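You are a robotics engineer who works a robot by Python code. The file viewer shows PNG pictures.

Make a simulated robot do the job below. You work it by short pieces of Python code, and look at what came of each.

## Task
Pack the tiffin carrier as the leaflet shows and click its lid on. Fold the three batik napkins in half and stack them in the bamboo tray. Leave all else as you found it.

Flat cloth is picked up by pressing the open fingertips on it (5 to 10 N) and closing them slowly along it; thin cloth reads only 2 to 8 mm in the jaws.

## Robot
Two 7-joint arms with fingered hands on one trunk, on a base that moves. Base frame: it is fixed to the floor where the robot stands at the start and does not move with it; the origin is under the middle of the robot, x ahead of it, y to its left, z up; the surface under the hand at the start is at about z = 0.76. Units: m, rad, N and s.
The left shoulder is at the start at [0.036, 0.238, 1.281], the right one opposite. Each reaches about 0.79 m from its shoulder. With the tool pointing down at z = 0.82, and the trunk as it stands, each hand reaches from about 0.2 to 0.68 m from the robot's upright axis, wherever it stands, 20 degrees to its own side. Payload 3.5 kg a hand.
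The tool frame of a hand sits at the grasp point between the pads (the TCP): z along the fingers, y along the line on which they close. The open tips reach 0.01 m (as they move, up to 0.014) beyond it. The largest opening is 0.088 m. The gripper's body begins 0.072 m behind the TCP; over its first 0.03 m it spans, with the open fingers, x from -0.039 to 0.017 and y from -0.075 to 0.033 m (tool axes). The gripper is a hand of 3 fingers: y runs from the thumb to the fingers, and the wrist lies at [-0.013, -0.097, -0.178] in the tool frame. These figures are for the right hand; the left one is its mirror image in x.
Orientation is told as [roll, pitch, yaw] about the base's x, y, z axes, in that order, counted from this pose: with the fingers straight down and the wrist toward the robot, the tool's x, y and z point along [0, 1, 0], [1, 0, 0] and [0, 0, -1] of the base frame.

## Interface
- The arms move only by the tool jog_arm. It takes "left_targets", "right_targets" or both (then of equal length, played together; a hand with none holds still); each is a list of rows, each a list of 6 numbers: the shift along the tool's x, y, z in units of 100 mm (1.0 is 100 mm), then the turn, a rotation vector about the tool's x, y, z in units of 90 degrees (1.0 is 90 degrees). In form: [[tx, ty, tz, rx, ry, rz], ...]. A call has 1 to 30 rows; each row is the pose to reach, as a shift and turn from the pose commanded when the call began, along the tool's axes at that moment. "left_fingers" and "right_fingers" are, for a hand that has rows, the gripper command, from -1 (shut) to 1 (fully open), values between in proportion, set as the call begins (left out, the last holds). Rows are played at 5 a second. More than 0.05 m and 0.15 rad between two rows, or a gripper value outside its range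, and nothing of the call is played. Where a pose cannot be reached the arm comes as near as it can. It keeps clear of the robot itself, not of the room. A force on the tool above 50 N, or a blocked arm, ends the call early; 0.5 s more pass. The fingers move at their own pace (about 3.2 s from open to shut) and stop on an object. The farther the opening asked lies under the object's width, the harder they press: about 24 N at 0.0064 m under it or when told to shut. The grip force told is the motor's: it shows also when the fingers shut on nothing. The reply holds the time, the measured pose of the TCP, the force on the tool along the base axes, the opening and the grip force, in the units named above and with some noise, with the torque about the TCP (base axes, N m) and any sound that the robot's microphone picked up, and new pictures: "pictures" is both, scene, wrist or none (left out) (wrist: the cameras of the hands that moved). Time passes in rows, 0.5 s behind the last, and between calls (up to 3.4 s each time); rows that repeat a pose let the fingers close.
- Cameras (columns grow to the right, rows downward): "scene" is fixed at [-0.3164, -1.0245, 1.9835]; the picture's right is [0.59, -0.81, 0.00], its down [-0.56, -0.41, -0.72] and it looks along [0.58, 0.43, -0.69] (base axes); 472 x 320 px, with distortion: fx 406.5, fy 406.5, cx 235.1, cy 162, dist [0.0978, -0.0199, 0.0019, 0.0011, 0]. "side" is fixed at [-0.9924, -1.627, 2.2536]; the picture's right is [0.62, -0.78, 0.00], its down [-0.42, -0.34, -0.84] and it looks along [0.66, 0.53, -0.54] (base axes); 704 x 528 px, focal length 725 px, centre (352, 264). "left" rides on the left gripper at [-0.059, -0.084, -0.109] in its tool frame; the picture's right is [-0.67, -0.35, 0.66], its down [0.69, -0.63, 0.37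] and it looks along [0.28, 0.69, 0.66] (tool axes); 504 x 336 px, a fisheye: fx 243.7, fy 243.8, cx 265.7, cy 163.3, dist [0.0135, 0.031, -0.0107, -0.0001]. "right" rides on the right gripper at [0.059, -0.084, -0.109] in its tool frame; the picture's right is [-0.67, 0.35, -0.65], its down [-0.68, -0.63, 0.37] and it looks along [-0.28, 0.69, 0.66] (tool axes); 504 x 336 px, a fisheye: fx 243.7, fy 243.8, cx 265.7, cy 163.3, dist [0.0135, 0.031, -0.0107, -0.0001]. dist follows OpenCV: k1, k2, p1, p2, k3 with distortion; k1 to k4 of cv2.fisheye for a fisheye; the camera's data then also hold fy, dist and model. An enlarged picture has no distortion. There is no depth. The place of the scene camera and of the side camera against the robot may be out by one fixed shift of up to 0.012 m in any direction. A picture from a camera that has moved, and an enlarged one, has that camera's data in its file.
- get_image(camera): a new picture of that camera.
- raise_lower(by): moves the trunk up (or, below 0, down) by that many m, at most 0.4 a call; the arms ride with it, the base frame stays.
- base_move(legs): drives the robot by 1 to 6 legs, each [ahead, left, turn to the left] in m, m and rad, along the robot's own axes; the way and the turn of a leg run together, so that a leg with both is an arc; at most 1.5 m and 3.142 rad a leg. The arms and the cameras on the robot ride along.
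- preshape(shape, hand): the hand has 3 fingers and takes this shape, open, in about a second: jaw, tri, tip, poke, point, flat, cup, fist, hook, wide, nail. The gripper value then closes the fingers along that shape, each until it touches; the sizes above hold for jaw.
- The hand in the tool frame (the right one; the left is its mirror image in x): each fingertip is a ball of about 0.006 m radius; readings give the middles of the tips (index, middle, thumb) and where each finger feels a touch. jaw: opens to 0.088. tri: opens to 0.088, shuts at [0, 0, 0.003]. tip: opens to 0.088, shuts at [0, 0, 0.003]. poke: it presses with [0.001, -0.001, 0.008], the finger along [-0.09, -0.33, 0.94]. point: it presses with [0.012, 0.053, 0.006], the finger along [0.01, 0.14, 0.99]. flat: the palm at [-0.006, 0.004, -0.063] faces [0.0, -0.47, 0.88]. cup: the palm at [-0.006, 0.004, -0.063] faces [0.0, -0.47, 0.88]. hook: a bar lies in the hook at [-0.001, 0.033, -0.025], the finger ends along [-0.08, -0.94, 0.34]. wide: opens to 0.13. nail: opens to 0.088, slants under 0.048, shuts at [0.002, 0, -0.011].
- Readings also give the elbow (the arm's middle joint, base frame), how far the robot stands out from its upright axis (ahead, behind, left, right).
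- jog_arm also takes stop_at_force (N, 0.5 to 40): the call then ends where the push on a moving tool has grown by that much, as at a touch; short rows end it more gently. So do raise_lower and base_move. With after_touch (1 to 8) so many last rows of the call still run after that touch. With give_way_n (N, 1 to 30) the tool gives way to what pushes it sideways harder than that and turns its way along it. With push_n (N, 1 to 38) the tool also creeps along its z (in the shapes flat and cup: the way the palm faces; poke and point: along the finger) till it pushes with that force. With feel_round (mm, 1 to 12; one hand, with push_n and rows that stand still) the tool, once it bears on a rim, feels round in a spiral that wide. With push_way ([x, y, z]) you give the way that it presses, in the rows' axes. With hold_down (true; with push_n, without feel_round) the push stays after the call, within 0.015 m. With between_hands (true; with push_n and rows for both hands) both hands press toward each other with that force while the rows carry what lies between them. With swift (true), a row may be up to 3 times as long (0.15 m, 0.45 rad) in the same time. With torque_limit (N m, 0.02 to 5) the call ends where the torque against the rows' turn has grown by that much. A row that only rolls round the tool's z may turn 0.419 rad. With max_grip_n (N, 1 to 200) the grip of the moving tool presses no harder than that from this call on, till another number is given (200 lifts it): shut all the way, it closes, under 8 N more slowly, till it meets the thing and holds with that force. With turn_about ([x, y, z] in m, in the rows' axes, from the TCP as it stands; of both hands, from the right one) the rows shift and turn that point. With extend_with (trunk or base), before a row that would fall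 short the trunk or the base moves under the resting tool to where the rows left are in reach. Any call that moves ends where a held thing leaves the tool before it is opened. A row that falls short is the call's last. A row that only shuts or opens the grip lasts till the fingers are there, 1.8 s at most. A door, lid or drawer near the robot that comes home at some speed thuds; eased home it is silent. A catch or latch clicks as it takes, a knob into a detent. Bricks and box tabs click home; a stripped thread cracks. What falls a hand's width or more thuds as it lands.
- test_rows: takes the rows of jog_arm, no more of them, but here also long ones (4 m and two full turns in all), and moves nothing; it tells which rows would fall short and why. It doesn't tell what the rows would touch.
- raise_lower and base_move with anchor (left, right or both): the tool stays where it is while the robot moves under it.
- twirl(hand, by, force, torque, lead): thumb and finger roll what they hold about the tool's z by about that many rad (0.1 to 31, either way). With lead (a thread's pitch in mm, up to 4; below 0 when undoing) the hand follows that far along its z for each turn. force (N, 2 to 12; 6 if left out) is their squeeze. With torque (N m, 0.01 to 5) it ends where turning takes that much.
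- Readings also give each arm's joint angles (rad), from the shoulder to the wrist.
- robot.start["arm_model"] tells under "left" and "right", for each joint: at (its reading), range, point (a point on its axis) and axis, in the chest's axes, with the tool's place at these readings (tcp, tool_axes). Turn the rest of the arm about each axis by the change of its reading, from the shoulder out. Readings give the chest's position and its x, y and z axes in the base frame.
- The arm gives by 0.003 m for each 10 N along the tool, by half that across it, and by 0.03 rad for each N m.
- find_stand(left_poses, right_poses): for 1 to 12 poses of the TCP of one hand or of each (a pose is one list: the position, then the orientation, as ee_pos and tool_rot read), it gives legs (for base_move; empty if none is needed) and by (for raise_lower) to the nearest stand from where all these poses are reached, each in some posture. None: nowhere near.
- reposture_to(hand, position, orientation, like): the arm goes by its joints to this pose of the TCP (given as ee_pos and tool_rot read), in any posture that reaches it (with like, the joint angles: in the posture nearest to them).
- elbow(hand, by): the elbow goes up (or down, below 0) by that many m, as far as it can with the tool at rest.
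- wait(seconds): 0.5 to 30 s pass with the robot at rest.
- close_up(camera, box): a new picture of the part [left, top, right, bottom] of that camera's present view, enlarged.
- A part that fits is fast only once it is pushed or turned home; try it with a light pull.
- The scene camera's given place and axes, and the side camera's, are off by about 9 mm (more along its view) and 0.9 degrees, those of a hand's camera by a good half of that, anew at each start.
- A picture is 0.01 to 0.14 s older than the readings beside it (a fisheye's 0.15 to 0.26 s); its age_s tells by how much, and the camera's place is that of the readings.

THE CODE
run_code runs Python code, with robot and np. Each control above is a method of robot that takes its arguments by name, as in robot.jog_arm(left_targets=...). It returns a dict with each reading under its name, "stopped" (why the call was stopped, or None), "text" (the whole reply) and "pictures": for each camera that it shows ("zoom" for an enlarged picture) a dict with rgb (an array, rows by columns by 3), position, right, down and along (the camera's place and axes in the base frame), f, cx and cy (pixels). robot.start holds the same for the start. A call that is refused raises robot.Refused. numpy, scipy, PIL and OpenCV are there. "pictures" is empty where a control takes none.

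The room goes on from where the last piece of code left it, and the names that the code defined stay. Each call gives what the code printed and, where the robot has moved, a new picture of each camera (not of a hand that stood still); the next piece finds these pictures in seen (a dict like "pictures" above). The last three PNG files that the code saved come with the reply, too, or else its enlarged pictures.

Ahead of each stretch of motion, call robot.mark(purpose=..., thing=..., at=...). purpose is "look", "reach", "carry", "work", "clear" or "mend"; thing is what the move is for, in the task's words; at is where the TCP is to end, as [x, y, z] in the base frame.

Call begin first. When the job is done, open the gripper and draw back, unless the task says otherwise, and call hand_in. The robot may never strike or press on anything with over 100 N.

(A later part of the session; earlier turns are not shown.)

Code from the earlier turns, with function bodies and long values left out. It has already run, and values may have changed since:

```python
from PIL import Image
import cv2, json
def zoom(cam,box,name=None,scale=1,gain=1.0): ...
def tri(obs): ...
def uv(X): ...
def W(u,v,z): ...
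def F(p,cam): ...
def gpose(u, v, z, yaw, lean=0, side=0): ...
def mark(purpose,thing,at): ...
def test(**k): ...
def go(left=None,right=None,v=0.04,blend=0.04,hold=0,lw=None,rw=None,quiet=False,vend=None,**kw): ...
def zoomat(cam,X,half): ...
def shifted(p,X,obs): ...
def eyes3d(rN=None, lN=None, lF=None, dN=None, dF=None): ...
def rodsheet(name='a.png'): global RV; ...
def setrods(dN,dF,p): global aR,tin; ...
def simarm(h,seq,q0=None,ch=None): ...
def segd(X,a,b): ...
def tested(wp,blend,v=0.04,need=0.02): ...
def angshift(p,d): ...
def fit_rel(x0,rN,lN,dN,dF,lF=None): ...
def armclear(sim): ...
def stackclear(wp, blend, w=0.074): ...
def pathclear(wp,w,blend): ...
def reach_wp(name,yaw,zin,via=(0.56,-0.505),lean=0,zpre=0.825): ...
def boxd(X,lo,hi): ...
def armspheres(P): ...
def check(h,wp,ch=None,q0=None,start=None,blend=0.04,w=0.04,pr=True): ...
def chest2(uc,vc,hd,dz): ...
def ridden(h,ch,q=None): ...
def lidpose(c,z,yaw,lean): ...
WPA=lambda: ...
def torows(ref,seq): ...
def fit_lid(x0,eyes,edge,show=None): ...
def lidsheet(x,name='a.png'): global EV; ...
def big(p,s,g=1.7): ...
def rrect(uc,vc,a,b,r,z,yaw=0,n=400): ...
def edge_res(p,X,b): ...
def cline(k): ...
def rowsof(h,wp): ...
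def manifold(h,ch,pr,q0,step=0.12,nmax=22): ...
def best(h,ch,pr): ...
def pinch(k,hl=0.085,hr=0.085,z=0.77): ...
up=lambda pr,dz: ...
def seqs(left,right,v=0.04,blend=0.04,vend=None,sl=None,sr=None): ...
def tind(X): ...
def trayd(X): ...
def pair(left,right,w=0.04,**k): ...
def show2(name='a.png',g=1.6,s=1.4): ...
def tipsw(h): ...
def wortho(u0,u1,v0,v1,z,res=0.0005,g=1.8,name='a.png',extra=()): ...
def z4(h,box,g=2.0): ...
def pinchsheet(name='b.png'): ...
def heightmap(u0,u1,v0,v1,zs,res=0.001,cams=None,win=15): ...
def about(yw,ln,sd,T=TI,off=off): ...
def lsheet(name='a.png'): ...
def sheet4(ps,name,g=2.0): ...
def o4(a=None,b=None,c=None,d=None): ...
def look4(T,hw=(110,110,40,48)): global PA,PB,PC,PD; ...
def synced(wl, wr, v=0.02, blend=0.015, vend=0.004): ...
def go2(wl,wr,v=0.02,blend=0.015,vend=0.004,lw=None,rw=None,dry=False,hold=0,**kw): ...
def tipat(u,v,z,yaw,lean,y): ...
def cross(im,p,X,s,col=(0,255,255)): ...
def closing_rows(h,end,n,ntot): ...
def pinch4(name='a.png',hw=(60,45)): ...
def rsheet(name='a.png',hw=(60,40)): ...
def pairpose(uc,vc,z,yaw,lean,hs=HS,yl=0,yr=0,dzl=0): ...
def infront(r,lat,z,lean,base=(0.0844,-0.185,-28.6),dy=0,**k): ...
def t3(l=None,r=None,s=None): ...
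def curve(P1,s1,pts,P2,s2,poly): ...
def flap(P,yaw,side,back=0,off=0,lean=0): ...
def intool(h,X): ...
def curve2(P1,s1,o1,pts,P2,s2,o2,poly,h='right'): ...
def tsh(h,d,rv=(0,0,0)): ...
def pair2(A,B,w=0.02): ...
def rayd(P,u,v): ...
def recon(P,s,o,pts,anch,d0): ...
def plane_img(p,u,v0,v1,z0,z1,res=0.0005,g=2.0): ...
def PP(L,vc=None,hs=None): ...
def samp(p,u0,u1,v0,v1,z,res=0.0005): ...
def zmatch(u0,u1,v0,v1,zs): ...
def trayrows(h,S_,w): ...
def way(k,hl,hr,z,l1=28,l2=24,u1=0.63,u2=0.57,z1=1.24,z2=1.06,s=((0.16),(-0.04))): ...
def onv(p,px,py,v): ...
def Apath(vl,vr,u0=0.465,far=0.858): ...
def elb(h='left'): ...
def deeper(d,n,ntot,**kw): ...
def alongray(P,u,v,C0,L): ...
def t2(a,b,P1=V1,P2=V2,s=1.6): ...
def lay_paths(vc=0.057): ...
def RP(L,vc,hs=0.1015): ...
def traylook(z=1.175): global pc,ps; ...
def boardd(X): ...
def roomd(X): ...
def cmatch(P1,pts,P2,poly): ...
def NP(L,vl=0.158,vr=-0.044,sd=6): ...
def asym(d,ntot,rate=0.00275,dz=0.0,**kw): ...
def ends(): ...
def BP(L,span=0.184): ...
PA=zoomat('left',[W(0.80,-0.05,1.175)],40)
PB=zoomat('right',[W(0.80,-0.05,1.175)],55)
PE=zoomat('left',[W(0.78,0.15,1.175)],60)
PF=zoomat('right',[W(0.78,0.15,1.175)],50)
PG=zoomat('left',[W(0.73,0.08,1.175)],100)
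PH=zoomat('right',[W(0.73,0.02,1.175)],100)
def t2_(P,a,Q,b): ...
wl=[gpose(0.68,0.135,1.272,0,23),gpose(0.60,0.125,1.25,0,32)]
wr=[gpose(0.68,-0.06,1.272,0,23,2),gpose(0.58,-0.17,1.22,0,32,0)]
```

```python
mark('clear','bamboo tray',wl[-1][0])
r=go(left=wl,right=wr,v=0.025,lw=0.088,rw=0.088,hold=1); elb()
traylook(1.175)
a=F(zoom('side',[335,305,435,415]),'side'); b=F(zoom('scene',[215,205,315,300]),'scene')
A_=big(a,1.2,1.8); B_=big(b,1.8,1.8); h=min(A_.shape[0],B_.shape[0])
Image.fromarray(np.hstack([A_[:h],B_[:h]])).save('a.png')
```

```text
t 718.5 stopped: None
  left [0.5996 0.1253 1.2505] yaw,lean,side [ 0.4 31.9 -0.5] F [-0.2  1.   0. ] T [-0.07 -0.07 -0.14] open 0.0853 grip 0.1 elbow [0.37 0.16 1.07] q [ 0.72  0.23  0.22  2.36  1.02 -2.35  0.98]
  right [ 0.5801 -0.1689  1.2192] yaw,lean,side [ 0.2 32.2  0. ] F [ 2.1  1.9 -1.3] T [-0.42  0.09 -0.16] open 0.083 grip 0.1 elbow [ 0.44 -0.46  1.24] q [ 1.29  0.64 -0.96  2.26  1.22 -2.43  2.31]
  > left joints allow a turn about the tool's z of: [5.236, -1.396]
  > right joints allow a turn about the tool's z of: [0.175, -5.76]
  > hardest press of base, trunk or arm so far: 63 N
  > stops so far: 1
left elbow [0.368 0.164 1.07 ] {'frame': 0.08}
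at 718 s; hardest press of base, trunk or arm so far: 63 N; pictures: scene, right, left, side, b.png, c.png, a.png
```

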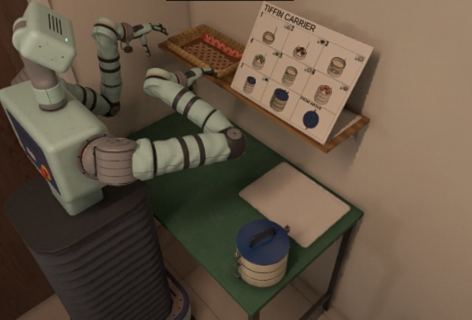

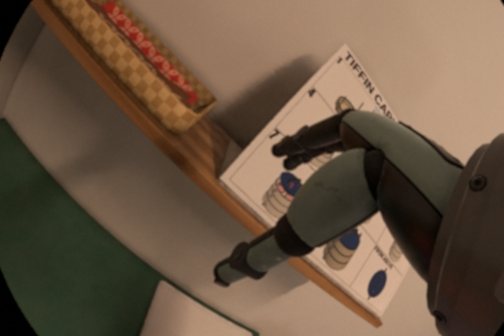

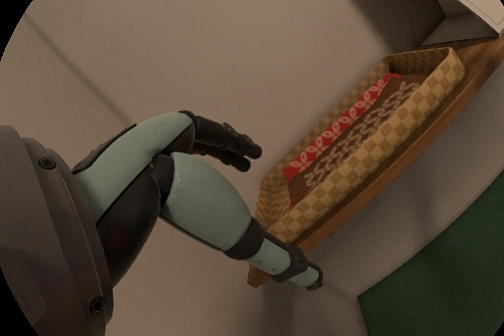

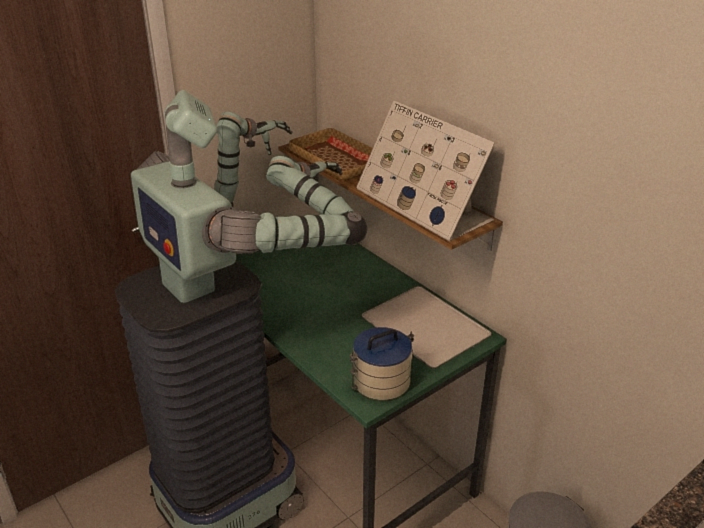

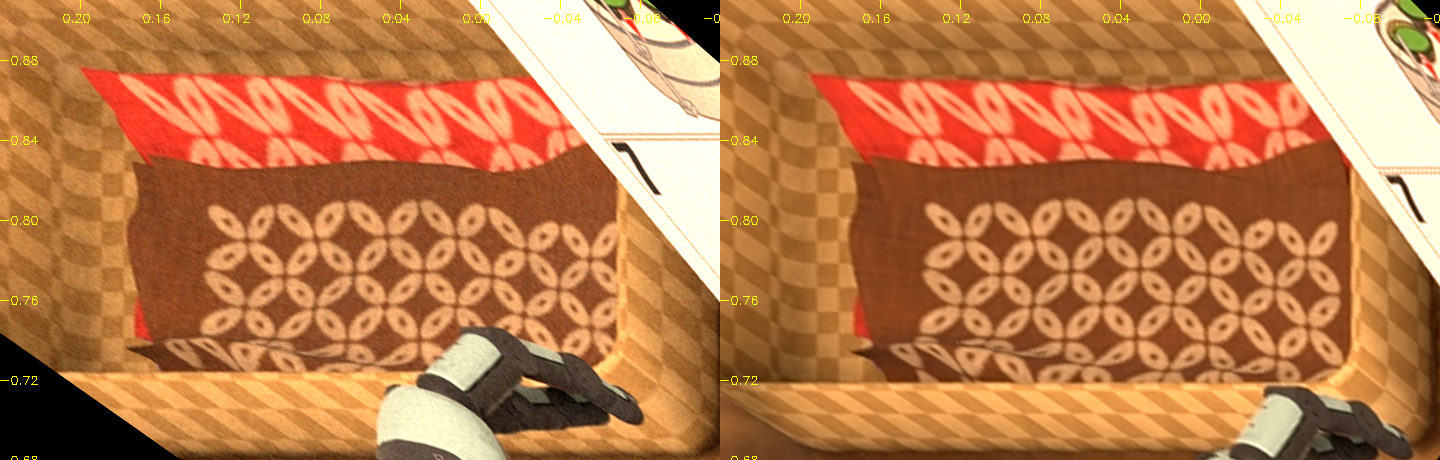

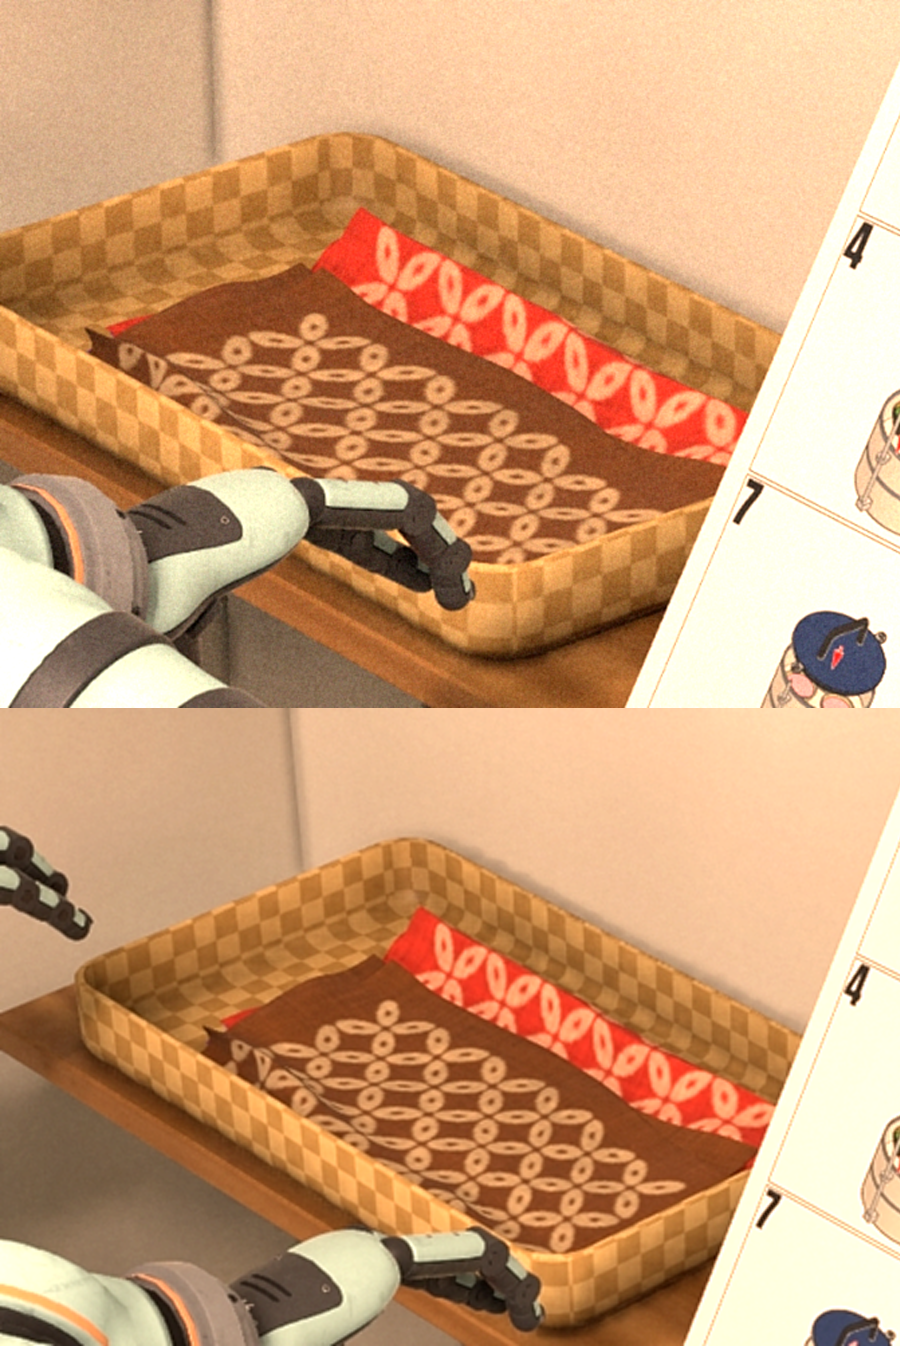

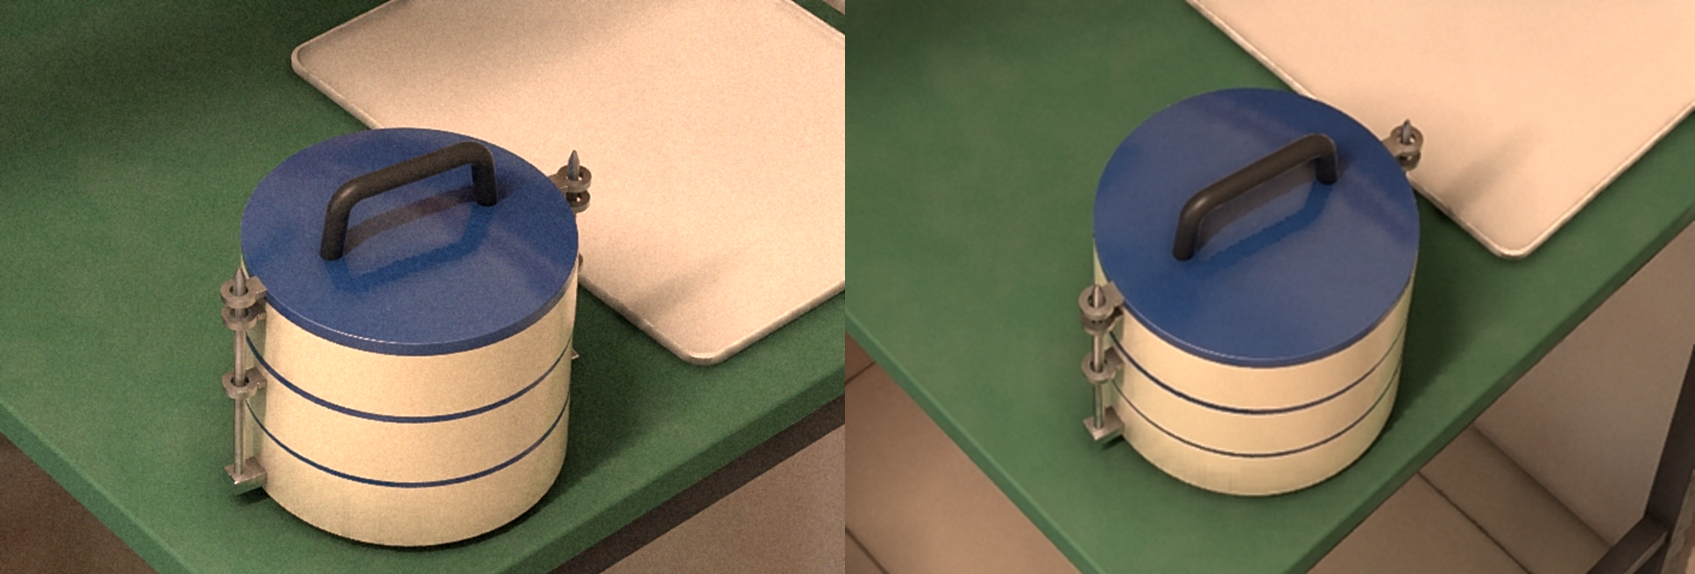

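```python
s0=robot.start['pictures']['side']['rgb']; s1=robot.get_image(camera='side')['pictures']['side']['rgb']
c0=robot.start['pictures']['scene']['rgb']; c1=robot.get_image(camera='scene')['pictures']['scene']['rgb']
g=lambda a:np.clip(a*1.6,0,255).astype(np.uint8)
Image.fromarray(np.hstack([g(s0),g(s1)])).save('a.png')
Image.fromarray(cv2.resize(np.hstack([g(c0),g(c1)]),None,fx=1.6,fy=1.6,interpolation=cv2.INTER_CUBIC)).save('b.png')
d=zoom('side',[110,200,170,260]); Image.fromarray(g(d['rgb'])).save('c.png')
```

```text
at 718 s; hardest press of base, trunk or arm so far: 63 N; pictures: a.png, b.png, c.png
```

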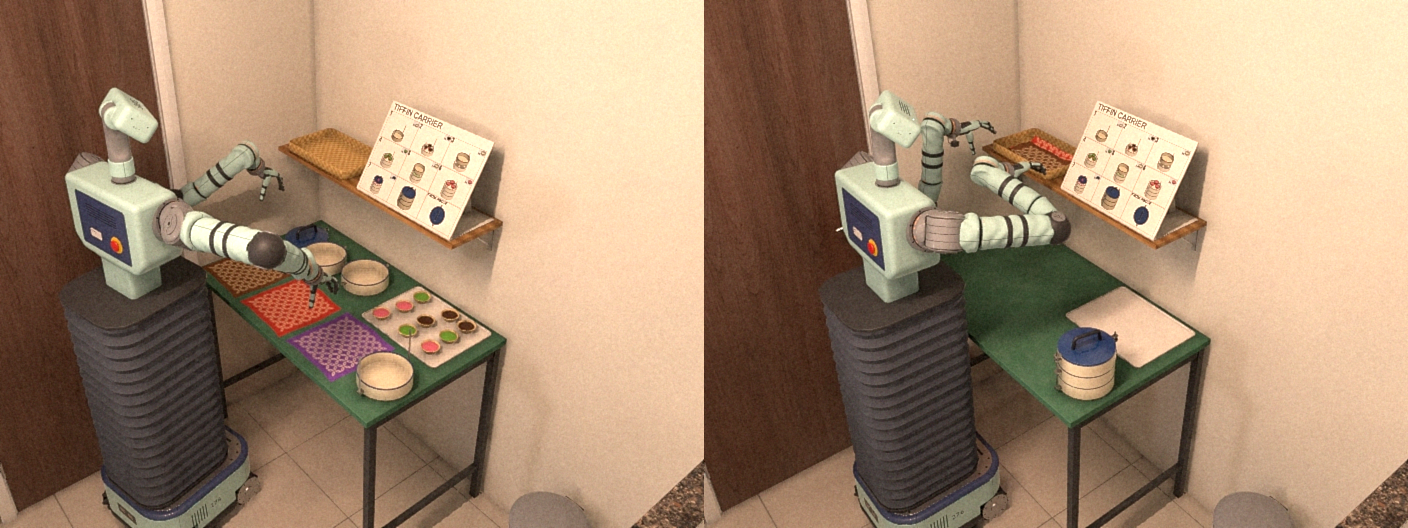

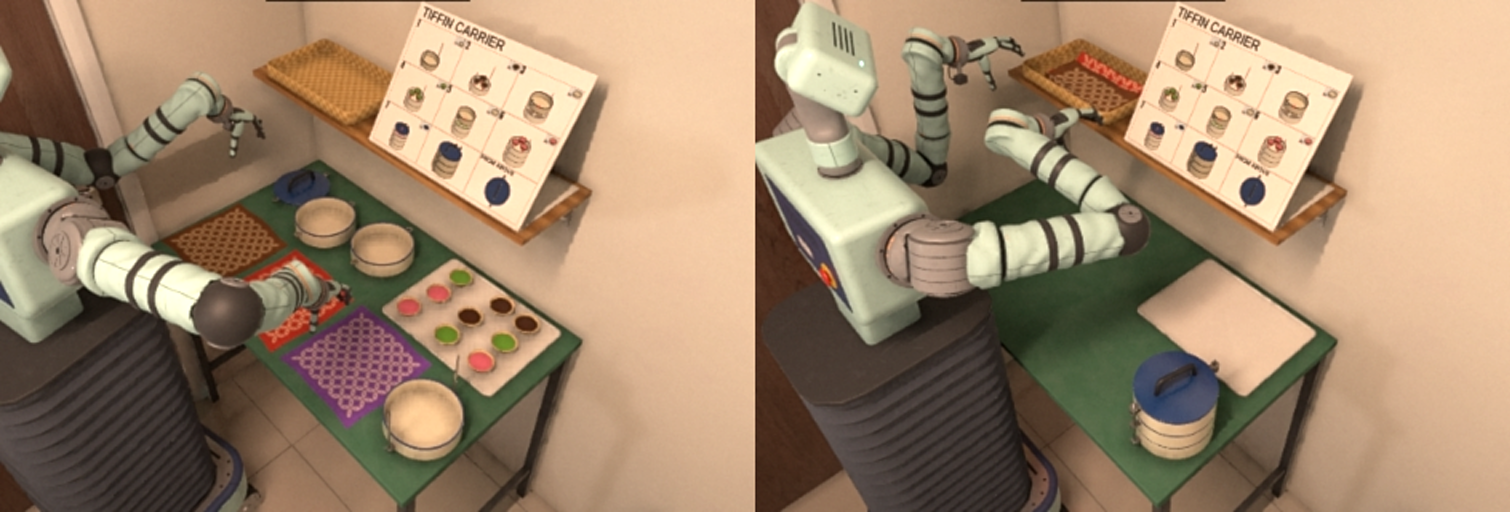

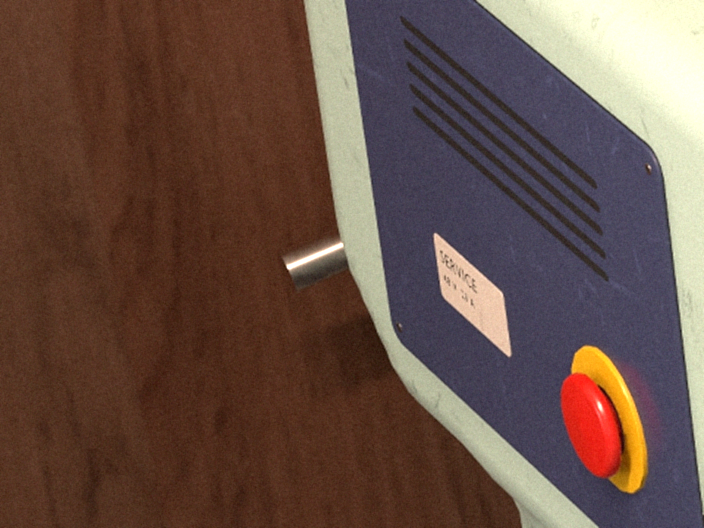

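Request:
hand_in()

```text
Handed in.
```

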